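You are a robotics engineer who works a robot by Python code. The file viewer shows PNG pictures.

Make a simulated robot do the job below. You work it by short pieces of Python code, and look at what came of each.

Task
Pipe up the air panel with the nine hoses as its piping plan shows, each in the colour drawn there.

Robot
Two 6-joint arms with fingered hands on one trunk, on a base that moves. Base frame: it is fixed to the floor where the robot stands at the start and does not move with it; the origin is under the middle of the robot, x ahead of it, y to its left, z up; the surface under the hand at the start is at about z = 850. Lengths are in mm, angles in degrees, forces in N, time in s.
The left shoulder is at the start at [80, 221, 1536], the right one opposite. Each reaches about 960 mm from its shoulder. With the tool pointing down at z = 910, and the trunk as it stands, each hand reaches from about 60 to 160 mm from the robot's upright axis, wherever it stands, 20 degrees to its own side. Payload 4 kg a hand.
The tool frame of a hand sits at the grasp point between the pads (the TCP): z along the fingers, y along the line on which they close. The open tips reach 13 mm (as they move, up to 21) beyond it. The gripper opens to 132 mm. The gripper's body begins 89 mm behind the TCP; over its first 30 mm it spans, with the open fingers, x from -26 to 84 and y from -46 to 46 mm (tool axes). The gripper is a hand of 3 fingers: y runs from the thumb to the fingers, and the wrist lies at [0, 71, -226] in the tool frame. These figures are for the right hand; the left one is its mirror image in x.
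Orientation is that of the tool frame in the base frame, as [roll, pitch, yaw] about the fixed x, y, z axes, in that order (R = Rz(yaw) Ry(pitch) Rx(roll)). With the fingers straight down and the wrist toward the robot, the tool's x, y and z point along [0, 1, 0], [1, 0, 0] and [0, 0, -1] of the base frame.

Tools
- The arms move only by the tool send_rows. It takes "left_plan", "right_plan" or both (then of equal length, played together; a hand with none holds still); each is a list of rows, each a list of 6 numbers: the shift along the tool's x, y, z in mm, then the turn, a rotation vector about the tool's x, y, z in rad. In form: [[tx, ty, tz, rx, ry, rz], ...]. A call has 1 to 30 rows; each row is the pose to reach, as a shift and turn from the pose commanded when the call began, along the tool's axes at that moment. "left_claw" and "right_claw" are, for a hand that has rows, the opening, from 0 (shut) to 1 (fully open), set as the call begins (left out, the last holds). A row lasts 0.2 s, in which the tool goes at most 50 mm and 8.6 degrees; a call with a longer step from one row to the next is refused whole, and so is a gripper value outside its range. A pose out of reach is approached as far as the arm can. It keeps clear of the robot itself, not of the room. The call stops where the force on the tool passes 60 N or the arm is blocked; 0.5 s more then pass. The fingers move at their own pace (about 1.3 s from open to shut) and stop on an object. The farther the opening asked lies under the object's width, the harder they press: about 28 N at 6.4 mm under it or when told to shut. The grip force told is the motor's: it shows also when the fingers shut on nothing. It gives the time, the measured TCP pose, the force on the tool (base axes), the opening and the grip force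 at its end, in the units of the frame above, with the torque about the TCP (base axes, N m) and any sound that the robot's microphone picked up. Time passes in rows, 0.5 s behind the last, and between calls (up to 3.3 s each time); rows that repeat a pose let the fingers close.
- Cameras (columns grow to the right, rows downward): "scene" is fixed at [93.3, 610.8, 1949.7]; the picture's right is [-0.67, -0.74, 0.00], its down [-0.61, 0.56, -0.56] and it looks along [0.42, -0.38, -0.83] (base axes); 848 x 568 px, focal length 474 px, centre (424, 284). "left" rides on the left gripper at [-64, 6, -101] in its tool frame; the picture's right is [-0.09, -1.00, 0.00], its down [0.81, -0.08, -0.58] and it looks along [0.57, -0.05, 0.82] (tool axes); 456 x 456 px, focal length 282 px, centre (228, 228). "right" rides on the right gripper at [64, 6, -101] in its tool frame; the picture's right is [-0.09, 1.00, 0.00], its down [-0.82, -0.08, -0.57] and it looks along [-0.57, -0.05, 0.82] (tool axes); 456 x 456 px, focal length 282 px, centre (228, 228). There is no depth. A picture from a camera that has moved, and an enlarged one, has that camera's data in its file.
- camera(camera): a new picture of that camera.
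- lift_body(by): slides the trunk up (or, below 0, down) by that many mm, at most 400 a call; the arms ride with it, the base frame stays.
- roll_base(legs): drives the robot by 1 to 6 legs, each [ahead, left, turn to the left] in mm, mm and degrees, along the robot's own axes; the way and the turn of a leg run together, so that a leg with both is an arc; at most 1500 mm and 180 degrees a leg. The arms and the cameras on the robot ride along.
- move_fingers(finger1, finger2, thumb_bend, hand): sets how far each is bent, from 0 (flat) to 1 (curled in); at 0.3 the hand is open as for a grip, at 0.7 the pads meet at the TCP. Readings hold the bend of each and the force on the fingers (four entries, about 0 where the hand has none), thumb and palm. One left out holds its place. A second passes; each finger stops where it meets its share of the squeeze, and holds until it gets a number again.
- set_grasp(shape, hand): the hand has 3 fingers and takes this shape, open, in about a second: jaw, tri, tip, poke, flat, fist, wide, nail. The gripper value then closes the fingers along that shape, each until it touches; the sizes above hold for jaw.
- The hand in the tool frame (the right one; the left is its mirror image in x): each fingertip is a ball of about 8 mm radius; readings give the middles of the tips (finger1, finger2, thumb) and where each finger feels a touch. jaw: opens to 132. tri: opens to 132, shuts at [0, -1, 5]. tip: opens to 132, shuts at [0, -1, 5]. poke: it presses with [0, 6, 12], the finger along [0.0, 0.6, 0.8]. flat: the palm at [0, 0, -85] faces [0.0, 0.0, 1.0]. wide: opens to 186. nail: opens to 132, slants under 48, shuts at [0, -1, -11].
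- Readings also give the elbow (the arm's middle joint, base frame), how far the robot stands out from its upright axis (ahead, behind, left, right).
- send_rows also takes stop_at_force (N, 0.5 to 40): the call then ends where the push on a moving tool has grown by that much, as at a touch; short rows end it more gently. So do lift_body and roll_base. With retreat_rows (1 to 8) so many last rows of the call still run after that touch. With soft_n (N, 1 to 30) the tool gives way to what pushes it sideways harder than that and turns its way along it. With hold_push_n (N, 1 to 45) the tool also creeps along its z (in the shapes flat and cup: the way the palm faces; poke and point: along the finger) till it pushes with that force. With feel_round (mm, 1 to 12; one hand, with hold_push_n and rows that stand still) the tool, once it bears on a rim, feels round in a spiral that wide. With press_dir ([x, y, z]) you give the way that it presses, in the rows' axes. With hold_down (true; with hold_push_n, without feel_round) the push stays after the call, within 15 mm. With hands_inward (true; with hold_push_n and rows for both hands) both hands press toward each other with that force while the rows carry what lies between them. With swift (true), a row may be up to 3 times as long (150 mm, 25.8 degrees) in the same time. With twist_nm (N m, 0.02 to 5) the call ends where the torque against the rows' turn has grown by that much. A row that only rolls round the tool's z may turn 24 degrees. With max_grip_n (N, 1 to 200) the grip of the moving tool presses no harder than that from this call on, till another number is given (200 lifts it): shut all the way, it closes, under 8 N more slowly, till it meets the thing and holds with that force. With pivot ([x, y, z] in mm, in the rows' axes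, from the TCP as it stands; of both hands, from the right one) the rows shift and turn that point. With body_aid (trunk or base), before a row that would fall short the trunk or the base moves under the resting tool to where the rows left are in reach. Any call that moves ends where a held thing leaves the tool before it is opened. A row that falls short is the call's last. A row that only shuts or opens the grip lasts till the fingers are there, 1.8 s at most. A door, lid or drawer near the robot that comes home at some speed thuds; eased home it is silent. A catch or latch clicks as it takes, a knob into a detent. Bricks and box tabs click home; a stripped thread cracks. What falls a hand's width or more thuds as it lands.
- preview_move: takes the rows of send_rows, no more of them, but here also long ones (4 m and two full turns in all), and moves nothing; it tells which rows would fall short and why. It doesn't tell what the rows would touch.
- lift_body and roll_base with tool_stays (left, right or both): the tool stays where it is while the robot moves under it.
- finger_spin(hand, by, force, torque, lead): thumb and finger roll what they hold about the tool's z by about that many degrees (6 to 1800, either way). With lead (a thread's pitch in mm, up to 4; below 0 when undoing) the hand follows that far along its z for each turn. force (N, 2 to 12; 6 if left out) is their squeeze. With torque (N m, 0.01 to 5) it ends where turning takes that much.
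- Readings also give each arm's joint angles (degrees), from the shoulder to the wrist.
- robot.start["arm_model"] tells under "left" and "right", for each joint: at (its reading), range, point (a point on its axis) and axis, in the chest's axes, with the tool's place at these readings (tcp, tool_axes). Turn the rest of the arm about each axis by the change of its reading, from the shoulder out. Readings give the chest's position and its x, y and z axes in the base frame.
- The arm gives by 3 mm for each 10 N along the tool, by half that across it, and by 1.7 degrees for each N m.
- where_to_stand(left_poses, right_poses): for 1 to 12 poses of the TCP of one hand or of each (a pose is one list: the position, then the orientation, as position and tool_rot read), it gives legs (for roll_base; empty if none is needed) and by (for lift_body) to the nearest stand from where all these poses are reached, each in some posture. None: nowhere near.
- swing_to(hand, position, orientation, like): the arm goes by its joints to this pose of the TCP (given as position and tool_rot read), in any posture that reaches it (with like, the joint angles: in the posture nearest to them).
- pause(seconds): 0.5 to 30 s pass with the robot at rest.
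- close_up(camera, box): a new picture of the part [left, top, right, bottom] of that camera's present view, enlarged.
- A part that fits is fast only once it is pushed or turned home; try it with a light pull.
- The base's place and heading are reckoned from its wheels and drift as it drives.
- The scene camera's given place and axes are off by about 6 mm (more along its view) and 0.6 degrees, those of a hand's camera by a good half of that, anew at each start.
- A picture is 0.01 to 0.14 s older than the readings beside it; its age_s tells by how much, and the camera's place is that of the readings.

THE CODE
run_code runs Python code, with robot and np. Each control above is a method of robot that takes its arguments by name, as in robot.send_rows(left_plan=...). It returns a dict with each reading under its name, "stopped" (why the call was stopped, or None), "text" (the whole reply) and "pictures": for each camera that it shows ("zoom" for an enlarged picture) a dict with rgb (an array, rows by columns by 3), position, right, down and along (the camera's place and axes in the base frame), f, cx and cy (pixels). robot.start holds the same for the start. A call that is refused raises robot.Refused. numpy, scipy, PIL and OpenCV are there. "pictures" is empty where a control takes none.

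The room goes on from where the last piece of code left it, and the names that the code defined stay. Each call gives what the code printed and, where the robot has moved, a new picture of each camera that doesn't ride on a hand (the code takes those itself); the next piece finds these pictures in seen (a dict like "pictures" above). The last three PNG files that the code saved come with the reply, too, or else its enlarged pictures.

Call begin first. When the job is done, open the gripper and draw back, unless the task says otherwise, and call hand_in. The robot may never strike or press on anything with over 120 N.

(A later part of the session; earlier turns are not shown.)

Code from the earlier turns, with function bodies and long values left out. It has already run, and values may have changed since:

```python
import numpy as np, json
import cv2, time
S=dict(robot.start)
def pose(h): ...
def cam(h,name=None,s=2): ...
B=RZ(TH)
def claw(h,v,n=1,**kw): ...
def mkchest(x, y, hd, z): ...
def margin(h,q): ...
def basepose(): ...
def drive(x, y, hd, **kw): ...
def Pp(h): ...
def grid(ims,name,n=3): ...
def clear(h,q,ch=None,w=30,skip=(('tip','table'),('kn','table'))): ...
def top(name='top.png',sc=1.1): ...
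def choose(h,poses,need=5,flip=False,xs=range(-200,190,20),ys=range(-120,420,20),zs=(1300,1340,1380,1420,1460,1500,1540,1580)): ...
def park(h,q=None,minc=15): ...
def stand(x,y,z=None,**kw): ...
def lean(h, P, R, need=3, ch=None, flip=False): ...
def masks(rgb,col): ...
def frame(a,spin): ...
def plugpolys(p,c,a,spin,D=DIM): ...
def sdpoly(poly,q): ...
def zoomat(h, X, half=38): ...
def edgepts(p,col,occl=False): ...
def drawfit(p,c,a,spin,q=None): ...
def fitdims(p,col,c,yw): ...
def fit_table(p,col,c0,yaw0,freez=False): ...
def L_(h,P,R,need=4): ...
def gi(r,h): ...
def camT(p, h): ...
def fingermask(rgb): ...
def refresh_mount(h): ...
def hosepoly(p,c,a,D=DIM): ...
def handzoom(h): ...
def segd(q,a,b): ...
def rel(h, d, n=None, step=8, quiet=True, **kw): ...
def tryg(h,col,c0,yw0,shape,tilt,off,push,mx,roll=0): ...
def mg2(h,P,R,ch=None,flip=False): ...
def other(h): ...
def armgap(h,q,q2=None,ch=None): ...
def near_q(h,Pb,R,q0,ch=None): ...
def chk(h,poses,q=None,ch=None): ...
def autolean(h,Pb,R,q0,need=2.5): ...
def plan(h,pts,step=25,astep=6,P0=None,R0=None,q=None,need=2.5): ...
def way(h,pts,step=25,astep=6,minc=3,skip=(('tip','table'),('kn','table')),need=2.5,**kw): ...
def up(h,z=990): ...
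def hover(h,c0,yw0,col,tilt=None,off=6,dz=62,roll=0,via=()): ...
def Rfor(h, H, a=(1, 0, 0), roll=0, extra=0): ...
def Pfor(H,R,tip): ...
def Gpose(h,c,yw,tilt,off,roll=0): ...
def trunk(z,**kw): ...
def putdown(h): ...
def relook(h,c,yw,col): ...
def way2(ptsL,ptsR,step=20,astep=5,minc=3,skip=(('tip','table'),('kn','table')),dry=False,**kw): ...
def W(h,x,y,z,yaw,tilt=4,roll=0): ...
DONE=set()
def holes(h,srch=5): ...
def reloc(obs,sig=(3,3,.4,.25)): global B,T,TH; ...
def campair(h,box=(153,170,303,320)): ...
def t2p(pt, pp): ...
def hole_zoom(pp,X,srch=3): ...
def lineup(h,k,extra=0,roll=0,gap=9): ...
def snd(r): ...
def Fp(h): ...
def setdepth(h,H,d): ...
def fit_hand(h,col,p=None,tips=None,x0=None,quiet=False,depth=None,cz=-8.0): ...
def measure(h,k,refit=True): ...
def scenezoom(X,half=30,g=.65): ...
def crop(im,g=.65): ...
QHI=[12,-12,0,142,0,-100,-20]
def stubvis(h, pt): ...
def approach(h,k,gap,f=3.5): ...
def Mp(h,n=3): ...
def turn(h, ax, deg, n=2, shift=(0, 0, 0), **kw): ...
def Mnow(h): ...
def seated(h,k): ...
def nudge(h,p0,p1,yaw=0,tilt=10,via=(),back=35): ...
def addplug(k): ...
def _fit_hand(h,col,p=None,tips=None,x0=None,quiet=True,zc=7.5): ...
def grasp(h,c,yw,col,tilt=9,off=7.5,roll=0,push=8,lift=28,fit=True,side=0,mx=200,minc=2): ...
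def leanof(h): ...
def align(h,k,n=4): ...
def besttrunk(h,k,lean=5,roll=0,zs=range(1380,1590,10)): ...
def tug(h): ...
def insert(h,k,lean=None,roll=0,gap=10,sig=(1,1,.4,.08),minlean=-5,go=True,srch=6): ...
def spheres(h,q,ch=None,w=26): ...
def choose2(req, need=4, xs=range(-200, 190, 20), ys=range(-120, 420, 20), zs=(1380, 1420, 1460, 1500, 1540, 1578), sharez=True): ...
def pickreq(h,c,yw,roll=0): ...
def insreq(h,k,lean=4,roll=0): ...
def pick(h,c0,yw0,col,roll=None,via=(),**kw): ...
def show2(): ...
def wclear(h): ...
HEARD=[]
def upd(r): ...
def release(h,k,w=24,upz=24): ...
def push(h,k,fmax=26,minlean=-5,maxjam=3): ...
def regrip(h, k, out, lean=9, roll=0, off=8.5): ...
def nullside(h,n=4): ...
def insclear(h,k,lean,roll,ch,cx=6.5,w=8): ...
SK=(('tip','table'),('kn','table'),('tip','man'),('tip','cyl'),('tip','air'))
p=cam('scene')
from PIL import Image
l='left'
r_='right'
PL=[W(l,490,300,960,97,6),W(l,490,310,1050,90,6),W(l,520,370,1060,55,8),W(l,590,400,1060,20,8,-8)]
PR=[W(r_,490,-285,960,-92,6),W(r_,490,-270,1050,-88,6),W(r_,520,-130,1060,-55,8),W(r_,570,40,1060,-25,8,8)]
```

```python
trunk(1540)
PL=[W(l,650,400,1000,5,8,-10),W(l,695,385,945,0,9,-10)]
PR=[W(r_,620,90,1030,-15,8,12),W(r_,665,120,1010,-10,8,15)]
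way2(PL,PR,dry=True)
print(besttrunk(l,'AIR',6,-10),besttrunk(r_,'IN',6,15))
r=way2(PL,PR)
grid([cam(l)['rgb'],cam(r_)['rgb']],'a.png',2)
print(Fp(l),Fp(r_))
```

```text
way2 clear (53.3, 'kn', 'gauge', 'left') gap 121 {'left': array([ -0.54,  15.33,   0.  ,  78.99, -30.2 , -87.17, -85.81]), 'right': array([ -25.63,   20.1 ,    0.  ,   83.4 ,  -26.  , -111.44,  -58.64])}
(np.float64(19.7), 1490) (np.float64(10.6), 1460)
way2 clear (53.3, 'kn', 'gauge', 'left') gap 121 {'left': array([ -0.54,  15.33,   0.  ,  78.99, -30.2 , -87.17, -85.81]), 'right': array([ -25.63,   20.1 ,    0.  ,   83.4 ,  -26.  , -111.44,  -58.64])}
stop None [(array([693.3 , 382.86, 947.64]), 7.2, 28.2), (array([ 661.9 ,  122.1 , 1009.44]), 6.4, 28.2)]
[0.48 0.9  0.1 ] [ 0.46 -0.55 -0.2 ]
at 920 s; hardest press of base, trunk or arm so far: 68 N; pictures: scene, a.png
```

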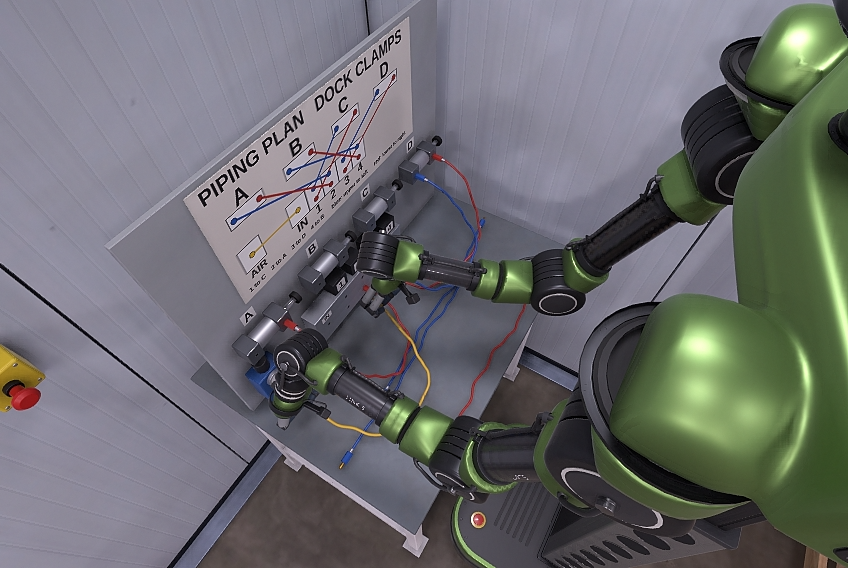

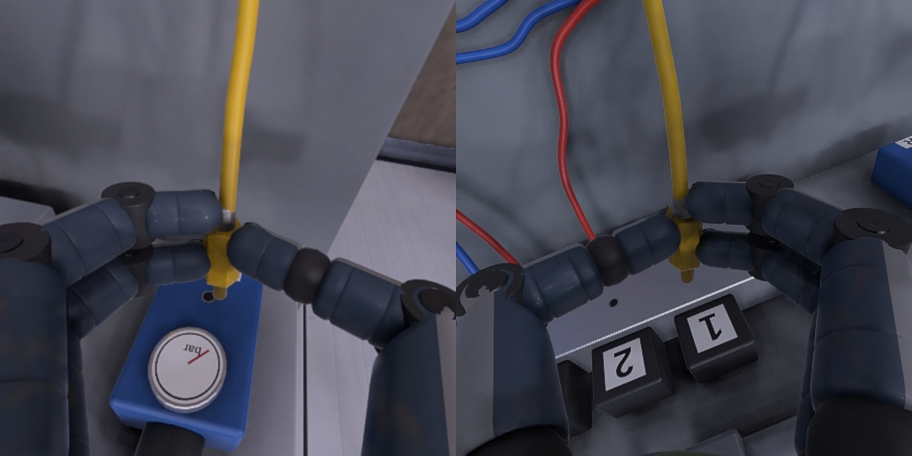

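```python
ok=insert(l,'AIR',lean=6,roll=-10,minlean=5,sig=(2,2,.4,.15),srch=8);print(ok,HEARD[-2:])
```

```text
reloc [ 1.69  0.54  0.04 -0.04] [['AIR']] res 0.2
 AIR hole-map [-1.65  0.43] r 3.70 sc 0.23 | tip-hole [-9.87  0.21 -0.84] | yaw 0.6 pitch 3.9 | tip in tool [35.78  1.05 -7.  ]
 AIR hole-map [-0.59 -0.84] r 3.72 sc 0.25 | tip-hole [-10.08  -0.44  -1.22] | yaw 0.6 pitch 3.8 | tip in tool [35.74  1.05 -6.97]
 AIR hole-map [-1.45 -0.55] r 3.73 sc 0.25 | tip-hole [-10.83   0.49  -0.02] | yaw 0.6 pitch 4.0 | tip in tool [35.78  1.04 -7.  ]
 approach: stopped True travel [14.74  0.12  0.2 ] beyond face 3.9 cam [ 3.77 -1.94  1.1 ] F [-1.38  0.62 -1.2 ] hidden 1.3 []
   heard: snap 943.5
 push 0.0:3(0,-2|-0.03) 0.3:6(-0,0|0.01) -0.6:8(-1,-0|-0.02) 1.5:7(0,0|-0.01) 1.6:10(-1,0|0.05) 1.8:12(-1,1|0.07) 3.2:17(-0,2|0.06) 3.4:20(1,4|0.13) 4.7:24(-1,3|0.11) 4.5:24(0,1|0.09) 4.9:26(0,2|0.14) 5.3:29(0,3|0.21) JAM M 0.07 0.04 5.4:18(-0,2|0.13) 5.4:17(0,-2|0.07) 5.5:18(1,-1|0.13) 5.9:25(0,2|0.15) 5.9:26(1,2|0.14) 10.3:-4(-1,-2|-0.01)* 10.1:-4(-0,-3|-0.03) 10.2:4(-2,-4|0.03) 10.6:13(-2,-3|0.06) 10.0:11(-2,-5|-0.02) TCP [754.93 373.32 922.8 ] lean 5.4 wrist clear -0.4
 tug F [-6.17  2.77  1.4 ] moved [ 0.88  0.16 -0.6 ]
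 holds False
False [(857.3, 'heard: snap'), (943.5, 'heard: snap')]
at 954 s; hardest press of base, trunk or arm so far: 68 N; pictures: scene, a.png
```

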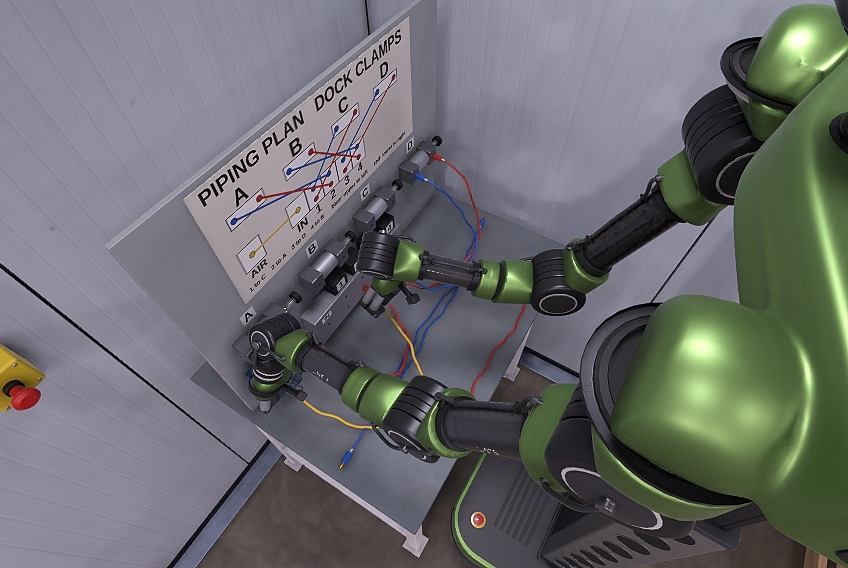

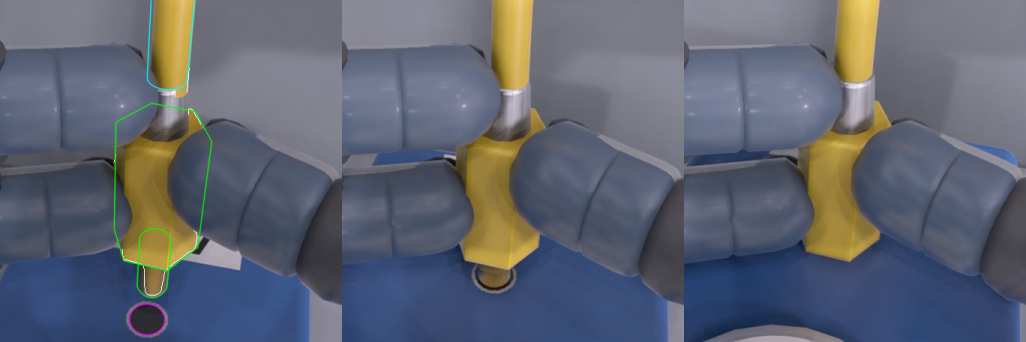

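```python
print(S['text'][:2500])
print(S['left_joint angles'],margin(l,np.array(S['left_joint angles'])),Pp(l),Fp(l),wclear(l),leanof(l))
print(clear(l,np.array(S['left_joint angles']),w=8,skip=SK))
print(robot.preview_move(left_plan=[list(pose(l)[1].T@(B@np.array([-10.,0,0])))+[0,0,0]])['text'])
```

```text
time_s: 0.0
left_position: [370.6, 221.8, 987.8]
left_tool_rot: [151.1, 0.1, 90.1]
left_ft_force: [0.2, -0.7, -0.2]
left_wrist_torque: [0.0, 0.04, -0.01]
left_grip_width: 131.7
left_grasp_force: 0.0
left_shape: jaw
left_bend: [0.3, 0.3, 0.3]
left_finger forces: [0.0, 0.1, 0.0, 0.1, 0.1, 0.0]
left_fingertips: [[-12.0, 73.7, 5.2], [11.8, 74.1, 4.7], [-0.4, -74.7, 3.7]]
left_joint angles: [0.0, -21.3, 0.0, 125.4, 0.0, -115.1, 0.0]
left_elbow: [-22.9, 220.4, 1174.1]
right_position: [559.4, 88.8, 987.1]
right_tool_rot: [-179.9, 0.1, 89.9]
right_ft_force: [0.5, 1.0, -0.3]
right_wrist_torque: [-0.02, 0.02, 0.01]
right_grip_width: 131.9
right_grasp_force: 0.0
right_shape: jaw
right_bend: [0.3, 0.3, 0.3]
right_finger forces: [0.1, 0.0, 0.1, 0.0, 0.0, 0.0]
right_fingertips: [[11.9, 74.0, 4.8], [-11.6, 74.0, 5.0], [-0.2, -75.5, 3.8]]
right_joint angles: [-29.3, 46.5, 0.0, 34.3, 20.4, -115.4, 32.4]
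right_elbow: [337.9, -75.1, 1305.7]
trunk travel left (down, up): [-789.0, 51.0]
robot x, y, heading: [1.4, -3.9, 0.0]
stands out: [697.0, 290.0, 294.0, 317.0]
chest position: [3.1, 1.0, 1536.6]
chest axes: [[1.0, 0.0, -0.0021], [0.0, 1.0, -0.0009], [0.0021, 0.0009, 1.0]]
[-1.6, 29.4, 0.0, 54.3, -30.7, -80.7, -82.1] 34.3 [755.96 373.64 922.  ] [-5.69  2.62  3.1 ] -1.2 5.483931750367521
(1.4, 'kn', 'air')
every row is in reach
left fingertips at the last pose, as now bent (base frame): [[600.0, 561.0, 933.0], [624.0, 566.0, 935.0], [606.0, 583.0, 935.0]]
at 954 s; hardest press of base, trunk or arm so far: 68 N; pictures: scene
```

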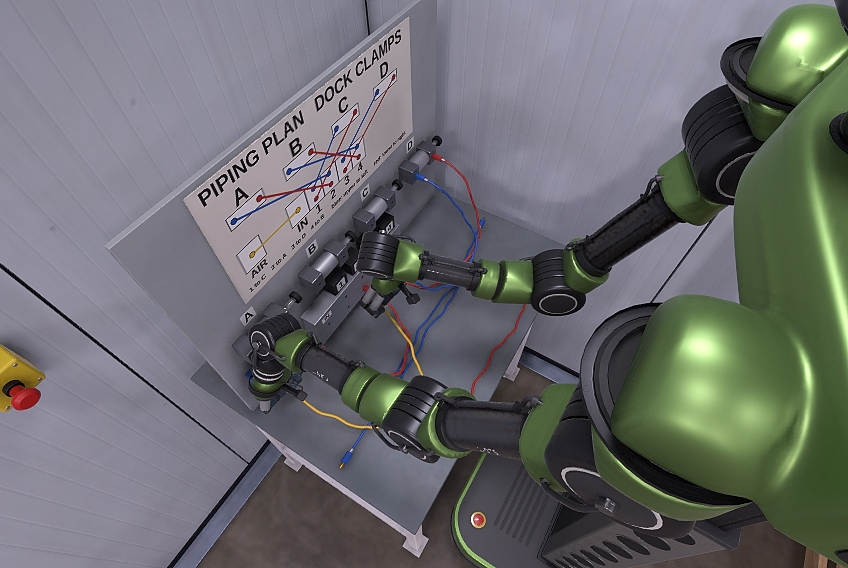

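```python
P1=Pp(l)
for i in range(10):
    r=rel(l,[-1.3,0,0],2);print(Pp(l)-P1,Fp(l),r['stopped'],wclear(l))
    if Fp(l)[0]>3.5 or (Pp(l)-P1)[0]<-5:break
print(r['text'])
```

```text
[0. 0. 0.] [-6.4   3.04  4.  ] None -1.0
[0. 0. 0.] [-4.29  3.46  1.7 ] None -0.9
[-0.03 -0.1   0.1 ] [-1.96  2.88  1.8 ] None -0.9
[-0.03 -0.1   0.1 ] [2.78 3.76 1.2 ] None 0.0
[-0.15 -0.16  0.2 ] [ 5.73  1.74 -0.5 ] None -0.5
time_s: 957.0
left_position: [617.7, 576.9, 922.3]
left_tool_rot: [169.9, -5.7, 16.9]
left_ft_force: [5.0, 3.3, -0.5]
left_wrist_torque: [-0.07, 0.11, 0.0]
left_grip_width: 6.9
left_grasp_force: 28.2
left_shape: nail
left_bend: [0.73, 0.72, 0.57]
left_finger forces: [11.4, 13.8, 0.0, 0.1, 27.2, 0.0]
left_fingertips: [[-11.5, 11.4, -10.5], [11.4, 13.1, -10.0], [0.2, -8.2, -14.8]]
left_touch: [[-8.8, 5.3, -6.6], [14.0, 8.6, -6.3], [2.6, -5.3, -8.1]]
left_joint angles: [-1.7, 28.6, 0.0, 55.8, -30.6, -81.1, -82.3]
left_elbow: [272.1, 451.6, 1227.3]
right_position: [599.8, 308.3, 1009.3]
right_tool_rot: [164.8, 7.8, -175.4]
right_ft_force: [0.2, 0.4, -0.3]
right_wrist_torque: [0.0, 0.01, 0.0]
right_grip_width: 6.8
right_grasp_force: 28.1
right_shape: nail
right_bend: [0.74, 0.72, 0.56]
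right_finger forces: [8.8, 14.4, 0.0, 0.0, 22.7, 0.0]
right_fingertips: [[12.1, 9.8, -10.8], [-12.0, 12.1, -10.1], [0.0, -9.1, -15.0]]
right_touch: [[10.9, 5.4, -8.2], [-10.6, 6.4, -6.5], [-2.0, -5.6, -9.2]]
right_joint angles: [-26.0, 19.3, 0.0, 85.0, -26.0, -111.9, -58.6]
right_elbow: [309.0, 84.5, 1199.9]
left joints allow a turn about the tool's z of: [70.0, -60.0]
trunk travel left (down, up): [-793.0, 47.0]
robot x, y, heading: [57.4, 169.3, 16.5]
stands out: [682.0, 290.0, 312.0, 315.0]
chest position: [59.2, 166.8, 1539.8]
chest axes: [[0.9591, 0.2831, -0.0038], [-0.2831, 0.9591, -0.0009], [0.0034, 0.0019, 1.0]]
hardest press of base, trunk or arm so far: 68 N
stops so far: 1
at 957 s; hardest press of base, trunk or arm so far: 68 N; pictures: scene
```

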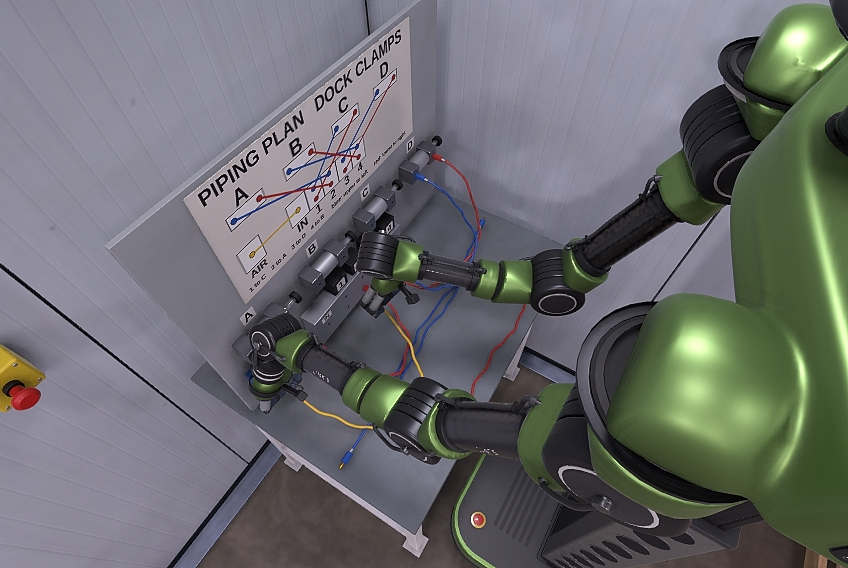

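```python
rel(l,[1.8,0,0],1)
release(l,'AIR');im1=seated(l,'AIR')
def push(h,k,fmax=26,minlean=-5,maxjam=3,wmin=2.5):
    P0=Pp(h);F0=-Fp(h)[0];L=[];jam=0;n0=len(HEARD);cmd=[0.]
    def snapped():return any('snap' in x[1] for x in HEARD[n0:])
    def lead():return cmd[0]-(Pp(h)-P0)[0]-.42*(-Fp(h)[0]-F0)
    def lg(r):L.append('%.1f:%.0f(%.0f,%.0f|%.2f w%.0f e%.0f)%s'%((Pp(h)-P0)[0],-Fp(h)[0],Fp(h)[1],Fp(h)[2],Mnow(h)[1],wclear(h),lead(),'*' if snd(r) else ''))
    def give():
        F=Fp(h);d=np.sign(F)*np.clip(np.abs(F)-.7,0,4);return d[1]*.2,d[2]*.3
    def step(d):cmd[0]+=d[0];return rel(h,d,2)
    hist=[]
    for i in range(40):
        if wclear(h)<wmin:
            r=turn(h,[0,-1,0],1.0);L.append('LEAN');lg(r)
            if snapped():break
        dy,dz=give();r=step([1.6,dy,dz]);lg(r)
        if snapped():break
        if r['stopped'] or Mnow(h)[1]<-.6:print('odd',r['stopped']);break
        hist.append(-Fp(h)[0]+2*(Pp(h)-P0)[0])
        if len(hist)>3 and hist[-1]-hist[-4]<2.5 or lead()>9:print('odd: no progress and no rise in force');step([-8,0,0]);break
        if -Fp(h)[0]>fmax:
            jam+=1;hist=[]
            if jam>maxjam:break
            step([-4,0,0]);F,M=Mp(h,2);m=M[1]+.004*F[0];L.append('JAM M %.2f %.2f'%(m,M[2]))
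            ty=np.clip(m*25,-1.5,max(0,min(1.5,leanof(h)-minlean,(wclear(h)-7)/3.5)));tz=np.clip(M[2]*20,-1.2,1.2)
            r=turn(h,np.array([0,ty,tz])/max(np.hypot(ty,tz),1e-6),np.hypot(ty,tz));lg(r)
            if not snapped():r=rel(h,[0,0,np.sign(m)*1.0],2);lg(r)
            if snapped():break
    if snapped():
        for i in range(2):
            if -Fp(h)[0]>8 or Mnow(h)[1]<-.6 or wclear(h)<wmin:break
            dy,dz=give();r=step([1.3,dy,dz]);lg(r)
    print(' push',' '.join(L),'TCP',Pp(h),'lean %.1f'%leanof(h),'wrist clear',wclear(h));return snapped()
def tug(h):
    P0=Pp(h);F=-Fp(h)[0]
    if F>6:rel(h,[-(F-4)*.4,0,0],2)
    P1=Pp(h)
    for i in range(16):
        rel(h,[-1.3,0,0],2)
        if Fp(h)[0]>3.5 or (Pp(h)-P1)[0]<-4:break
    print(' tug F',Fp(h),'moved',Pp(h)-P1,'steps',i+1);ok=Fp(h)[0]>3.5 and (Pp(h)-P1)[0]>-3
    rel(h,[1.5,0,0],1);return ok
grid([im1],'a.png',1);print(Pp(l))
```

```text
[705.01 378.73 956.5 ]
at 964 s; hardest press of base, trunk or arm so far: 68 N; pictures: scene, a.png
```

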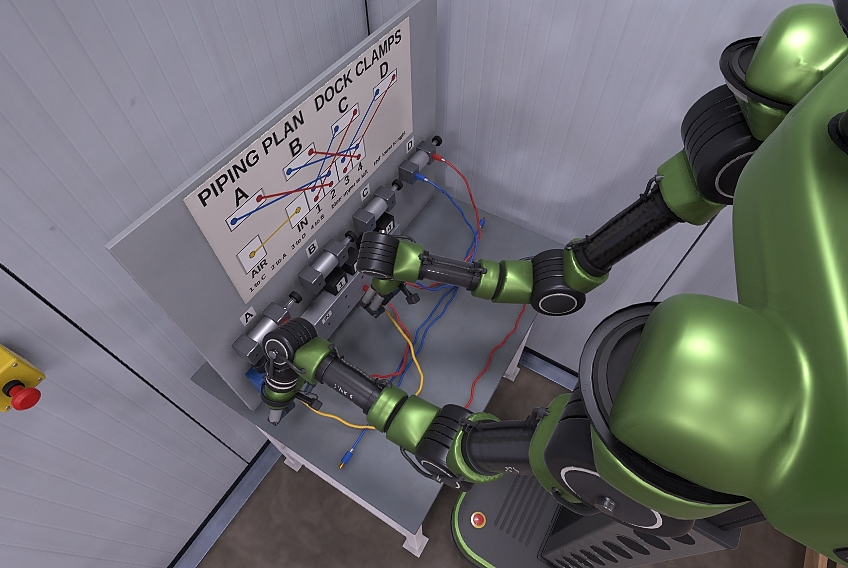

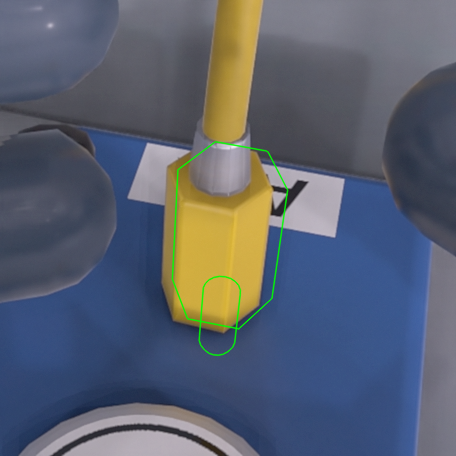

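```python
way(l,[W(l,630,410,1060,0,10,-8),W(l,560,420,1150,0,12,0)],quiet=True,skip=SK)
QOUT=np.array([50,-20,0,130,0,-105,0.])
park(l,QOUT)
for ln in (6,7,8,9):print(ln,besttrunk(r_,'IN',ln,15),insclear(r_,'IN',ln,15,mkchest(*basepose(),1460)),besttrunk(r_,'IN',ln,8),insclear(r_,'IN',ln,8,mkchest(*basepose(),1460)))
trunk(1462,tool_stays='right');print(Pp(r_))
top()
```

```text
6 (np.float64(10.1), 1460) (np.float64(9.8), (0.4, 'flange', 'cyl')) (np.float64(7.4), 1450) (np.float64(5.7), (0.4, 'flange', 'cyl'))
7 (np.float64(10.8), 1460) (np.float64(10.5), (3.2, 'flange', 'cyl')) (np.float64(8.0), 1450) (np.float64(6.6), (3.2, 'flange', 'cyl'))
8 (np.float64(11.6), 1460) (np.float64(11.2), (6.0, 'flange', 'cyl')) (np.float64(8.3), 1450) (np.float64(7.5), (6.0, 'flange', 'cyl'))
9 (np.float64(12.0), 1460) (np.float64(11.9), (8.9, 'flange', 'cyl')) (np.float64(8.6), 1460) (np.float64(8.3), (8.9, 'flange', 'cyl'))
[ 659.97  121.21 1009.8 ]
at 972 s; hardest press of base, trunk or arm so far: 68 N; pictures: scene, top.png
```

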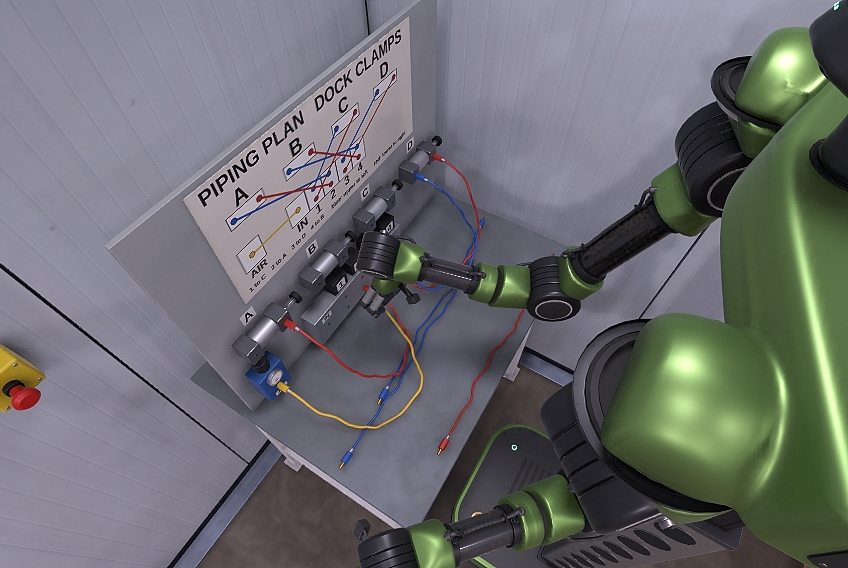

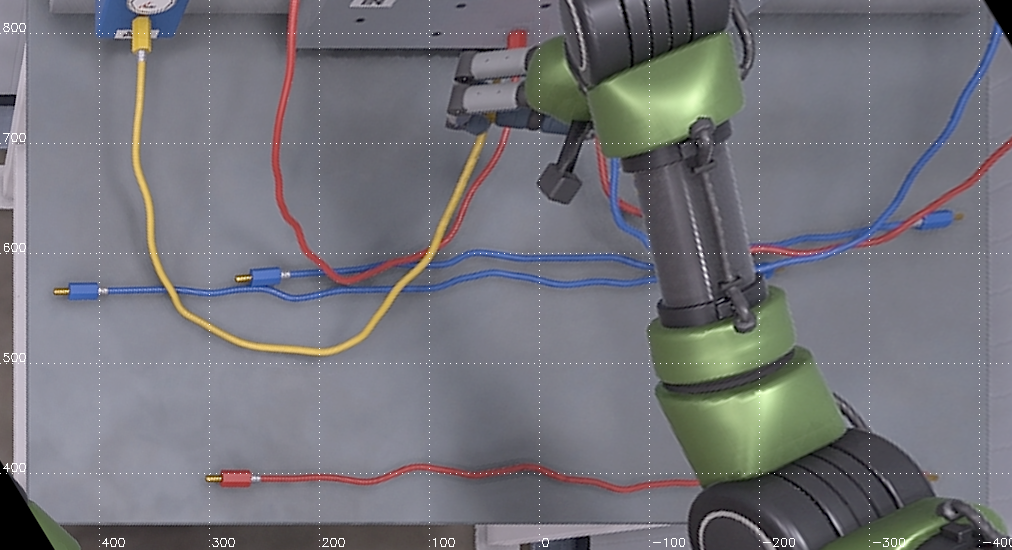

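```python
way(r_,[W(r_,690,160,980,-4,9,15),W(r_,700,185,945,0,9,15)],quiet=True,skip=SK)
ok=insert(r_,'IN',lean=7.5,roll=15,minlean=7,sig=(2,2,.4,.15),srch=8);print(ok,HEARD[-2:])
```

```text
reloc [-1.19 -1.06 -0.18  0.02] [['IN']] res 0.2
 IN hole-map [-0.56  0.11] r 3.68 sc 0.25 | tip-hole [-11.93  -0.34  -0.96] | yaw -1.1 pitch 5.2 | tip in tool [-33.51   0.89  -6.83]
 IN hole-map [-1.8   1.47] r 3.67 sc 0.24 | tip-hole [-11.51   0.1    0.13] | yaw -1.1 pitch 5.2 | tip in tool [-33.53   0.89  -6.84]
 approach: stopped True travel [15.94  0.28 -1.4 ] beyond face 4.4 cam [ 3.66 -0.13 -0.12] F [-0.86 -0.79  0.2 ] hidden 1.1 []
 push 0.2:5(-0,0|-0.03 w14 e-0) 0.4:6(-1,2|0.03 w14 e0) -0.5:9(-1,1|-0.02 w15 e2) 0.0:12(-1,2|-0.02 w14 e2) 0.8:13(1,1|0.07 w14 e2) 2.2:16(0,2|0.09 w11 e1) 2.4:18(0,3|0.11 w12 e1) 3.4:22(-1,3|0.13 w10 e0) 3.7:26(-1,3|0.13 w10 e0) 3.4:28(0,2|0.14 w10 e1) JAM M 0.02 -0.03 3.6:20(-1,-1|0.08 w10 e0) 3.6:18(0,-1|0.08 w10 e1) 3.7:20(-0,-0|0.07 w10 e2) 3.8:23(-1,-1|0.11 w9 e2) 4.7:27(-1,2|0.16 w8 e1) JAM M 0.06 -0.02 4.8:20(-1,-0|0.10 w7 e0) 4.0:18(-1,-2|0.10 w8 e2) 4.4:19(-0,-1|0.12 w8 e2) 5.0:23(0,0|0.16 w6 e1) 5.1:25(-1,0|0.18 w6 e2) 5.6:30(-2,1|0.22 w6 e1) JAM M 0.09 0.02 5.6:21(1,-1|0.17 w6 e1) 5.6:21(0,-1|0.19 w6 e1) 5.7:23(-1,-1|0.17 w6 e2) 5.9:25(-1,1|0.23 w6 e2) 6.1:30(-0,1|0.24 w5 e2) TCP [753.21 192.73 921.48] lean 6.7 wrist clear 5.4
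False [(857.3, 'heard: snap'), (943.5, 'heard: snap')]
at 1006 s; hardest press of base, trunk or arm so far: 68 N; pictures: scene, a.png
```

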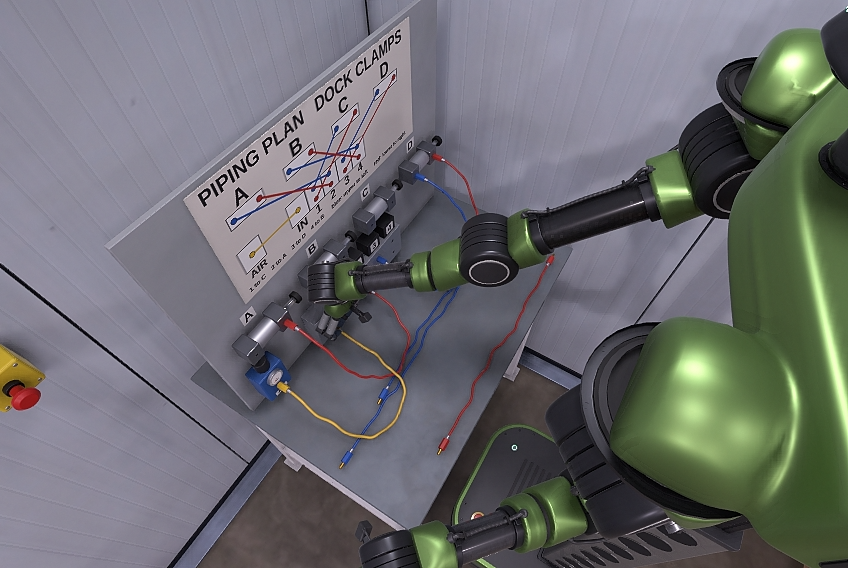

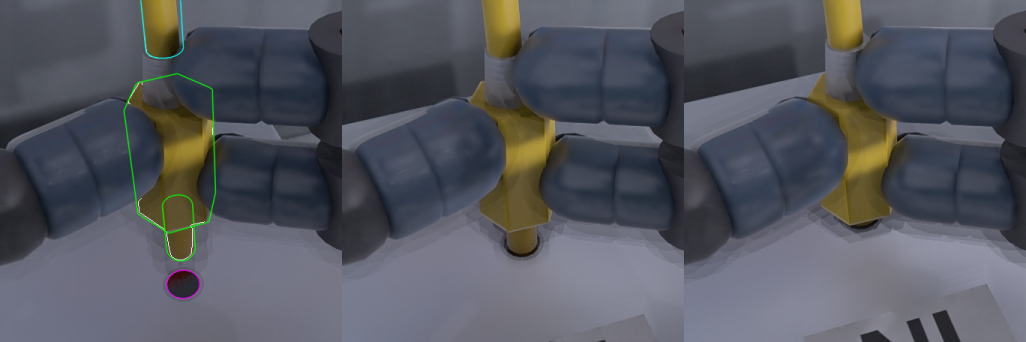

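```python
n0=len(HEARD)
def sn():return any('snap' in x[1] for x in HEARD[n0:])
for d in ([0,0,1.5],[0,0,-1.5],[0,0,-1.5],[0,0,1.5],[0,1.2,0],[0,-2.4,0],[0,1.2,0],[1.5,0,0],[0,0,1.5],[0,0,-1.5]):
    r=rel(r_,d,2);snd(r);print(d,Pp(r_),Fp(r_),Mnow(r_),wclear(r_))
    if sn():break
```

```text
[0, 0, 1.5] [754.06 191.02 921.18] [-31.75  -0.49  -0.9 ] [-0.01  0.25  0.04] 4.1
[0, 0, -1.5] [754.15 190.99 921.08] [-30.18  -0.12   1.7 ] [-0.01  0.26  0.06] 4.5
[0, 0, -1.5] [754.15 190.99 921.08] [-30.57  -0.73   3.5 ] [0.02 0.34 0.07] 4.1
[0, 0, 1.5] [754.28 191.06 921.18] [-29.06  -1.6   -0.1 ] [-0.    0.24  0.06] 7.0
[0, 1.2, 0] [754.28 191.06 921.18] [-29.79  -1.28   0.4 ] [-0.04  0.23  0.04] 6.6
[0, -2.4, 0] [754.35 190.94 921.18] [-28.66   2.56   0.4 ] [ 0.    0.26 -0.  ] 3.5
[0, 1.2, 0] [754.54 190.88 921.18] [-29.99   0.87   1.8 ] [-0.02  0.29  0.03] 3.3
[1.5, 0, 0] [754.32 191.57 922.18] [-32.12  -0.69   1.6 ] [-0.03  0.28  0.09] 3.3
[0, 0, 1.5] [754.45 191.64 922.28] [-32.27  -1.17  -0.7 ] [-0.02  0.26  0.07] 3.1
[0, 0, -1.5] [754.42 191.54 922.28] [-30.44   0.06   0.  ] [-0.01  0.27  0.05] 3.2
at 1012 s; hardest press of base, trunk or arm so far: 68 N; pictures: scene
```

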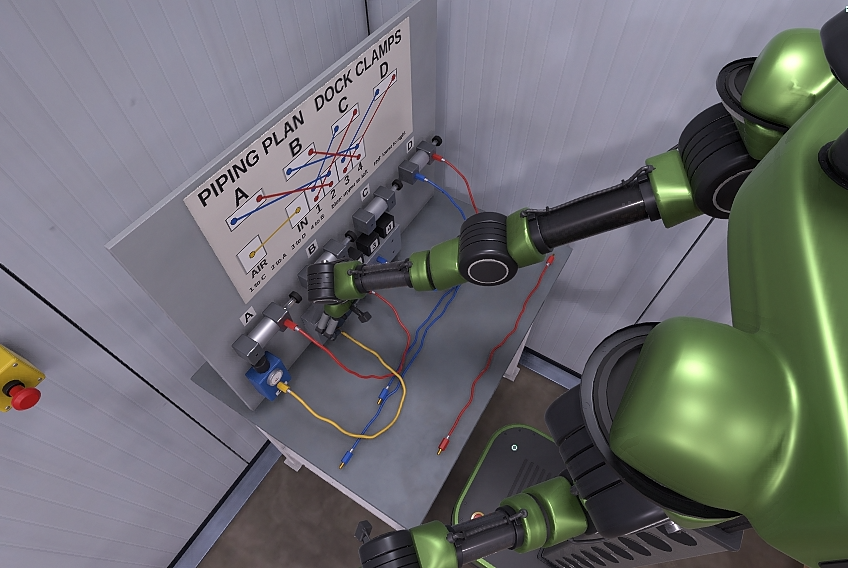

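```python
for i in range(12):
    F=-Fp(r_)[0]
    if F<4:break
    rel(r_,[-max(1.2,(F-3)*.3),0,0],2)
print(Fp(r_),Pp(r_))
release(r_,'IN');DONE.discard('IN');im1=seated(r_,'IN')
im2=regrip(r_,'IN',3,lean=9,roll=15)
grid([im1,im2],'a.png',2)
```

```text
[-1.74 -0.94 -4.8 ] [754.81 190.38 922.68]
reloc [ 0.25 -0.21  0.14 -0.  ] [['u1']] res 0.1
TCP [745.92 189.01 935.03] [747.44 189.47 935.44] [748.91 189.   934.87] 17.5
at 1031 s; hardest press of base, trunk or arm so far: 68 N; pictures: scene, a.png
```

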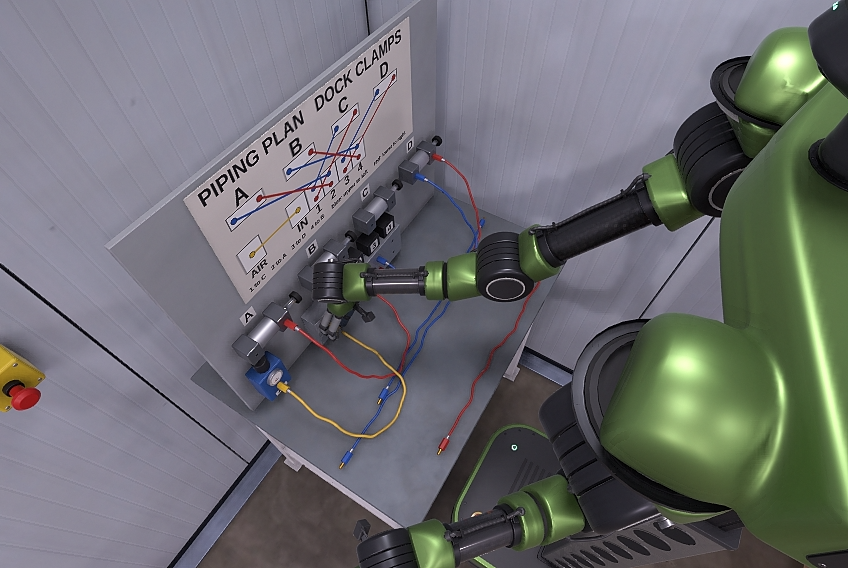

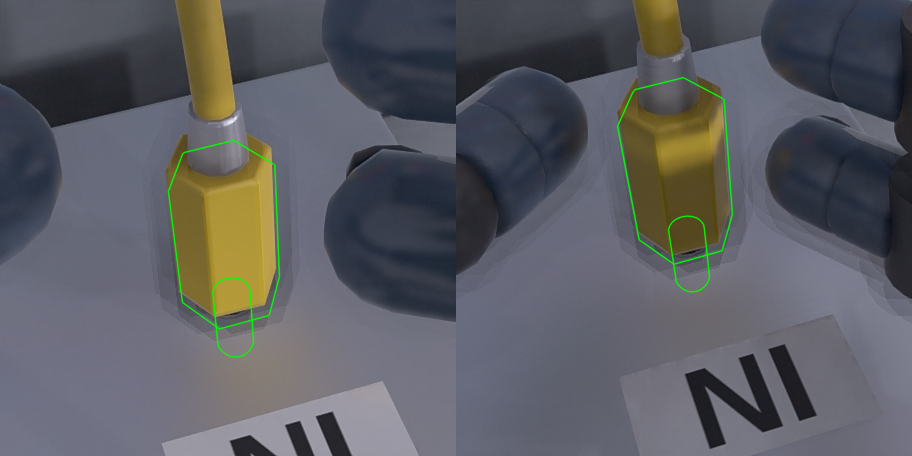

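```python
rel(r_,[2,0,0],1);r=claw(r_,0,6);gi(r,r_);nullside(r_)
ok=push(r_,'IN',fmax=28,minlean=7)
if ok: print(tug(r_))
grid([(255*(campair(r_)[0]['rgb']/255)**.7).astype(np.uint8)],'a.png',1)
```

```text
w 10.9 g 27.7 [[11.9, 8.4, 5.0], [-11.8, 10.5, 3.8], [0.4, -12.9, 2.9]] [10.5, 11.9, 0.1, 0.0, 23.6, 0.0] [[10.7, 3.9, 5.8], [-11.4, 5.7, 5.6], [-0.2, -8.6, 4.9]]
F [ 0.05 -0.54  0.3 ]
   heard: snap 1038.2
 push 0.2:2(-1,0|-0.01 w15 e1) -0.1:5(-0,2|0.04 w15 e1) -0.0:7(-0,3|0.05 w14 e2) 0.3:13(-1,0|-0.02 w14 e1) 2.3:17(-2,4|0.08 w11 e-1) 4.3:13(-1,1|0.01 w9 e-0)* TCP [754.65 188.79 935.74] lean 8.5 wrist clear 8.9
 tug F [ 4.2  -0.62 -1.5 ] moved [-0.68  0.52  0.9 ] steps 4
True
at 1042 s; hardest press of base, trunk or arm so far: 68 N; pictures: scene, a.png
```

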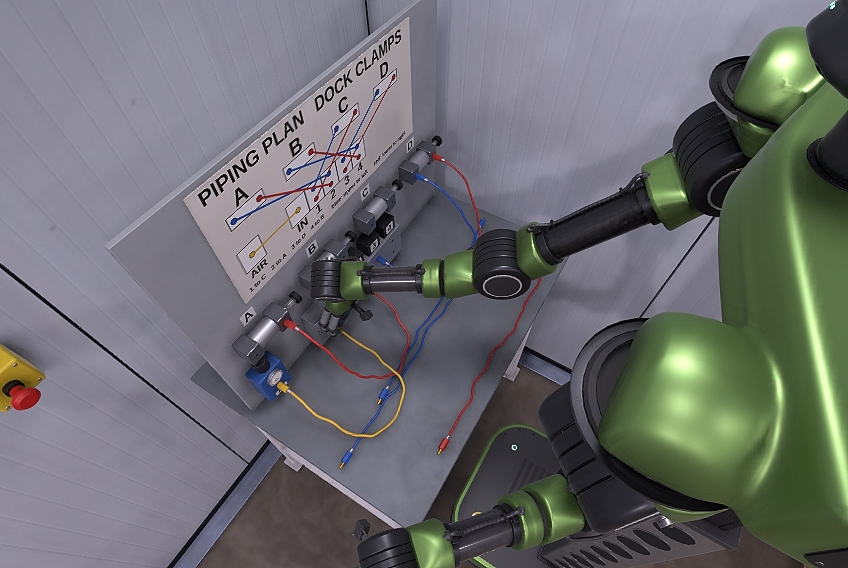

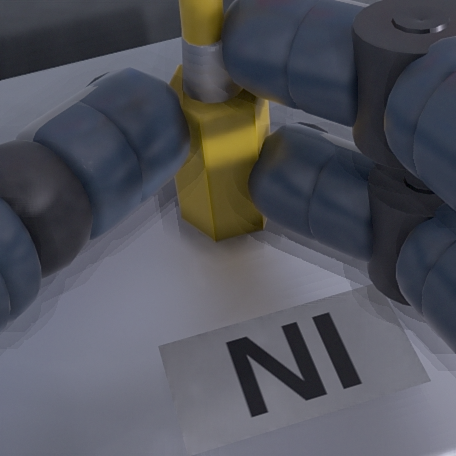

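```python
release(r_,'IN',w=26);im1=seated(r_,'IN')
way(r_,[W(r_,640,130,1060,-5,10,12),W(r_,560,40,1150,-5,12,5)],quiet=True,skip=SK)
upd(robot.set_grasp(shape='nail',hand=r_));claw(r_,26/132,3)
park(r_,QHI);trunk(1578)
z=top(sc=1.2);grid([im1],'a.png',1)
```

```text
at 1058 s; hardest press of base, trunk or arm so far: 68 N; pictures: scene, top.png, a.png
```

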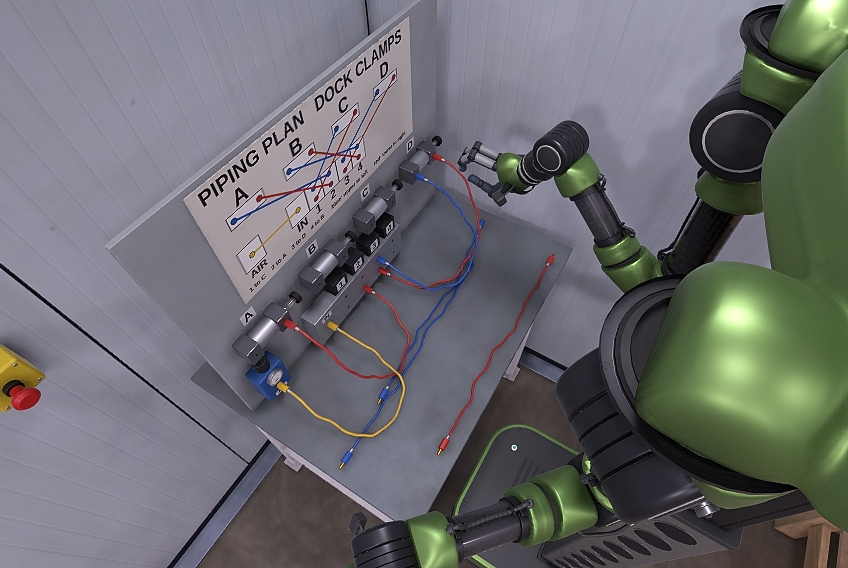

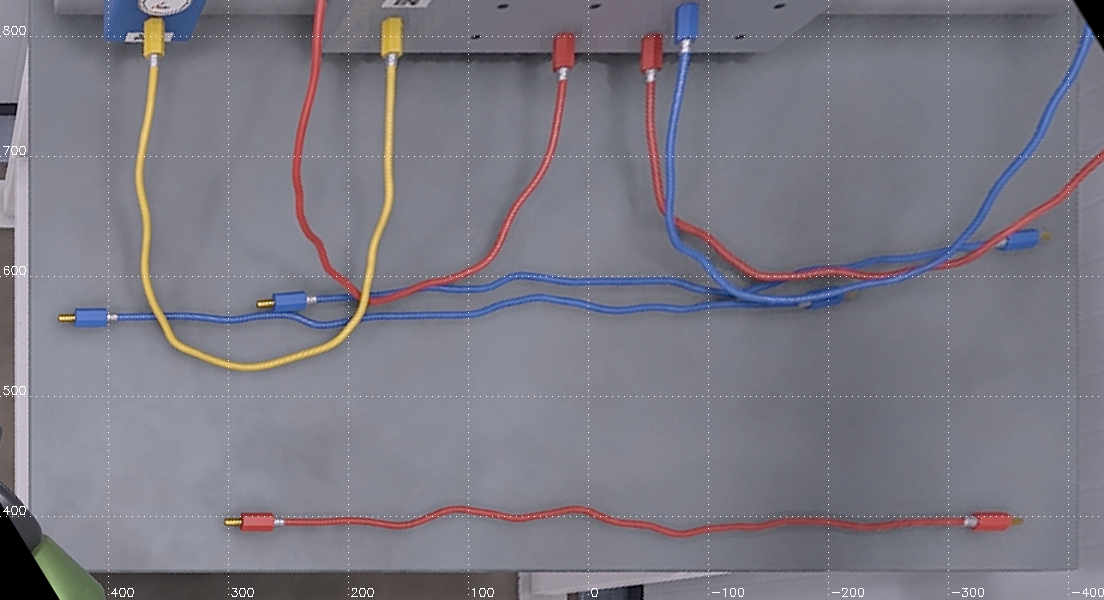

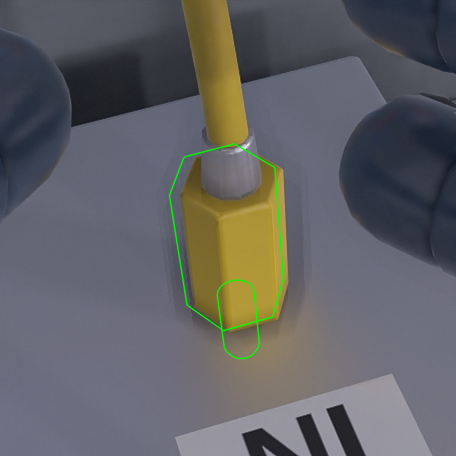

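```python
b=basepose();print(b)
gL=pickreq(l,[566,413,857],90,-3);gR=pickreq(r_,[530,-55,857],-72,3)
for z in (1460,1500,1540,1578):
    ch=mkchest(*b,z);print(z,[round(min(mg2(h,P,R,ch) for h,P,R in g),1) for g in (gL,gR,insreq(l,'AL',2,0),insreq(r_,'u2',8,-15))], mg2(l,*W(l,320,520,970,110,6),ch))
print(choose2([gL,gR,insreq(l,'AL',2,0),insreq(r_,'u2',8,-15)]))
for ro in (-20,-15,-10,-5,0):print(ro,insclear(r_,'u2',8,ro,mkchest(*b,1480)),insclear(l,'u2',8,ro,mkchest(*b,1480)))
```

```text
[103.64 143.38   0.08]
1460 [np.float64(-16.2), np.float64(-16.7), np.float64(-2.9), np.float64(4.9)] -33.61744125525095
1500 [np.float64(-9.4), np.float64(-10.2), np.float64(1.0), np.float64(8.1)] -27.22428015202925
1540 [np.float64(-2.2), np.float64(-3.3), np.float64(5.3), np.float64(-1.3)] -20.902029596336007
1578 [np.float64(5.4), np.float64(3.6), np.float64(9.5), -99] -14.973184341773958
(np.float64(4.8), 80, 140, [1578, 1578, 1578, 1460])
-20 (np.float64(7.8), (5.8, 'body', 'cyl')) (np.float64(8.6), (4.4, 'kn', 'valves'))
-15 (np.float64(11.1), (4.8, 'kn', 'valves')) (np.float64(5.6), (4.4, 'kn', 'valves'))
-10 (np.float64(13.7), (4.4, 'kn', 'valves')) (np.float64(1.0), (4.4, 'kn', 'valves'))
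-5 (np.float64(14.8), (4.4, 'kn', 'valves')) None
0 (np.float64(15.5), (4.4, 'kn', 'valves')) None
at 1058 s; hardest press of base, trunk or arm so far: 68 N; pictures: none, as the robot has not moved
```

```python
drive(80,143,0)
H=pick(l,np.array([566,413.]),90,'b');print(H['c'],H['x'])
grid([H['timg'],H['im']],'a.png',2)
```

```text
drive None [ 74.73 139.44  -0.12] [516.0, 290.0, 523.0, 327.0]
plug [567.27 414.97 857.  ] 91.5 {'n': 241, 'rms': 0.16, 'spin': 1, 'pitch': 1.3}
touch [-0.58 -1.32  1.9 ] [0.0, 0.0, 0.0, 0.0, 2.1, 0.0] True
  w 6.3 g 28.2 [[-12.5, 11.4, -9.7], [11.5, 12.3, -9.5], [-0.2, -9.4, -15.0]] [8.1, 12.7, 0.0, 0.0, 21.0, 0.0] [[-11.0, 5.1, -9.3], [12.2, 6.9, -6.5], [1.9, -4.7, -9.9]]
  in hand left : c [ 9.32  0.95 -8.  ] tip [36.27 -1.   -5.37] yaw 4.1 pitch -5.6 spin -45 rms 0.18 n 263
[ 9.32  0.95 -8.  ] [ 10.07  -0.89   7.35   4.12  -5.56 -44.8    0.31  -0.07]
at 1073 s; hardest press of base, trunk or arm so far: 68 N; pictures: scene, a.png
```

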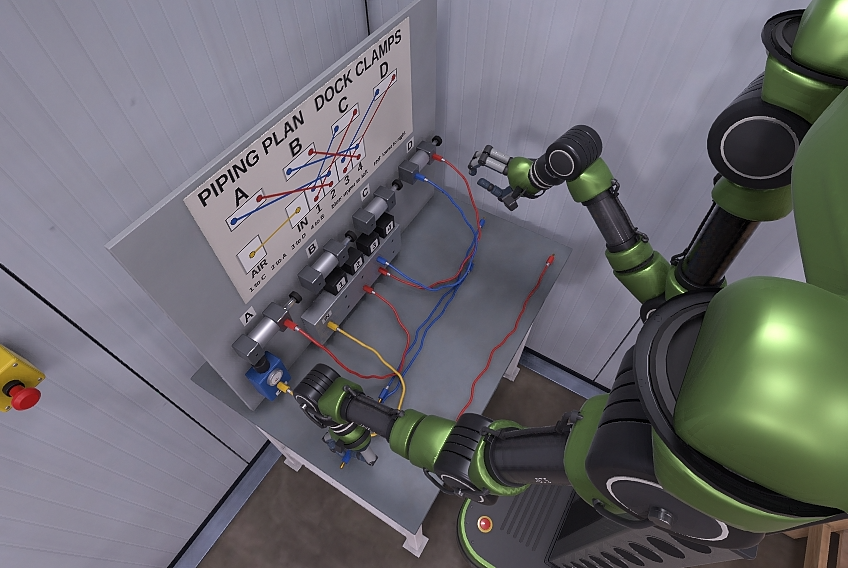

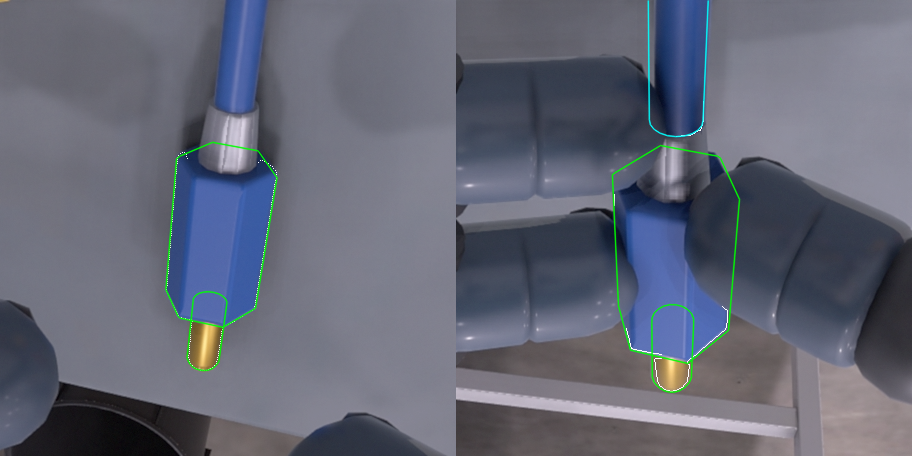

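```python
r=way(l,[W(l,500,425,872,100,6),W(l,440,425,885,108,6),W(l,380,410,940,112,4),W(l,345,520,970,110,2)],step=12,quiet=True,skip=SK);gi(r,l)
z=top(sc=1.2)
```

```text
w 6.2 g 27.9 [[-12.0, 10.1, -11.0], [11.5, 12.3, -9.5], [-0.2, -9.4, -15.0]] [7.7, 13.3, 0.0, 0.1, 21.8, 0.0] [[-11.6, 4.5, -9.2], [11.3, 6.6, -6.0], [0.9, -5.0, -9.8]]
at 1079 s; hardest press of base, trunk or arm so far: 68 N; pictures: scene, top.png
```

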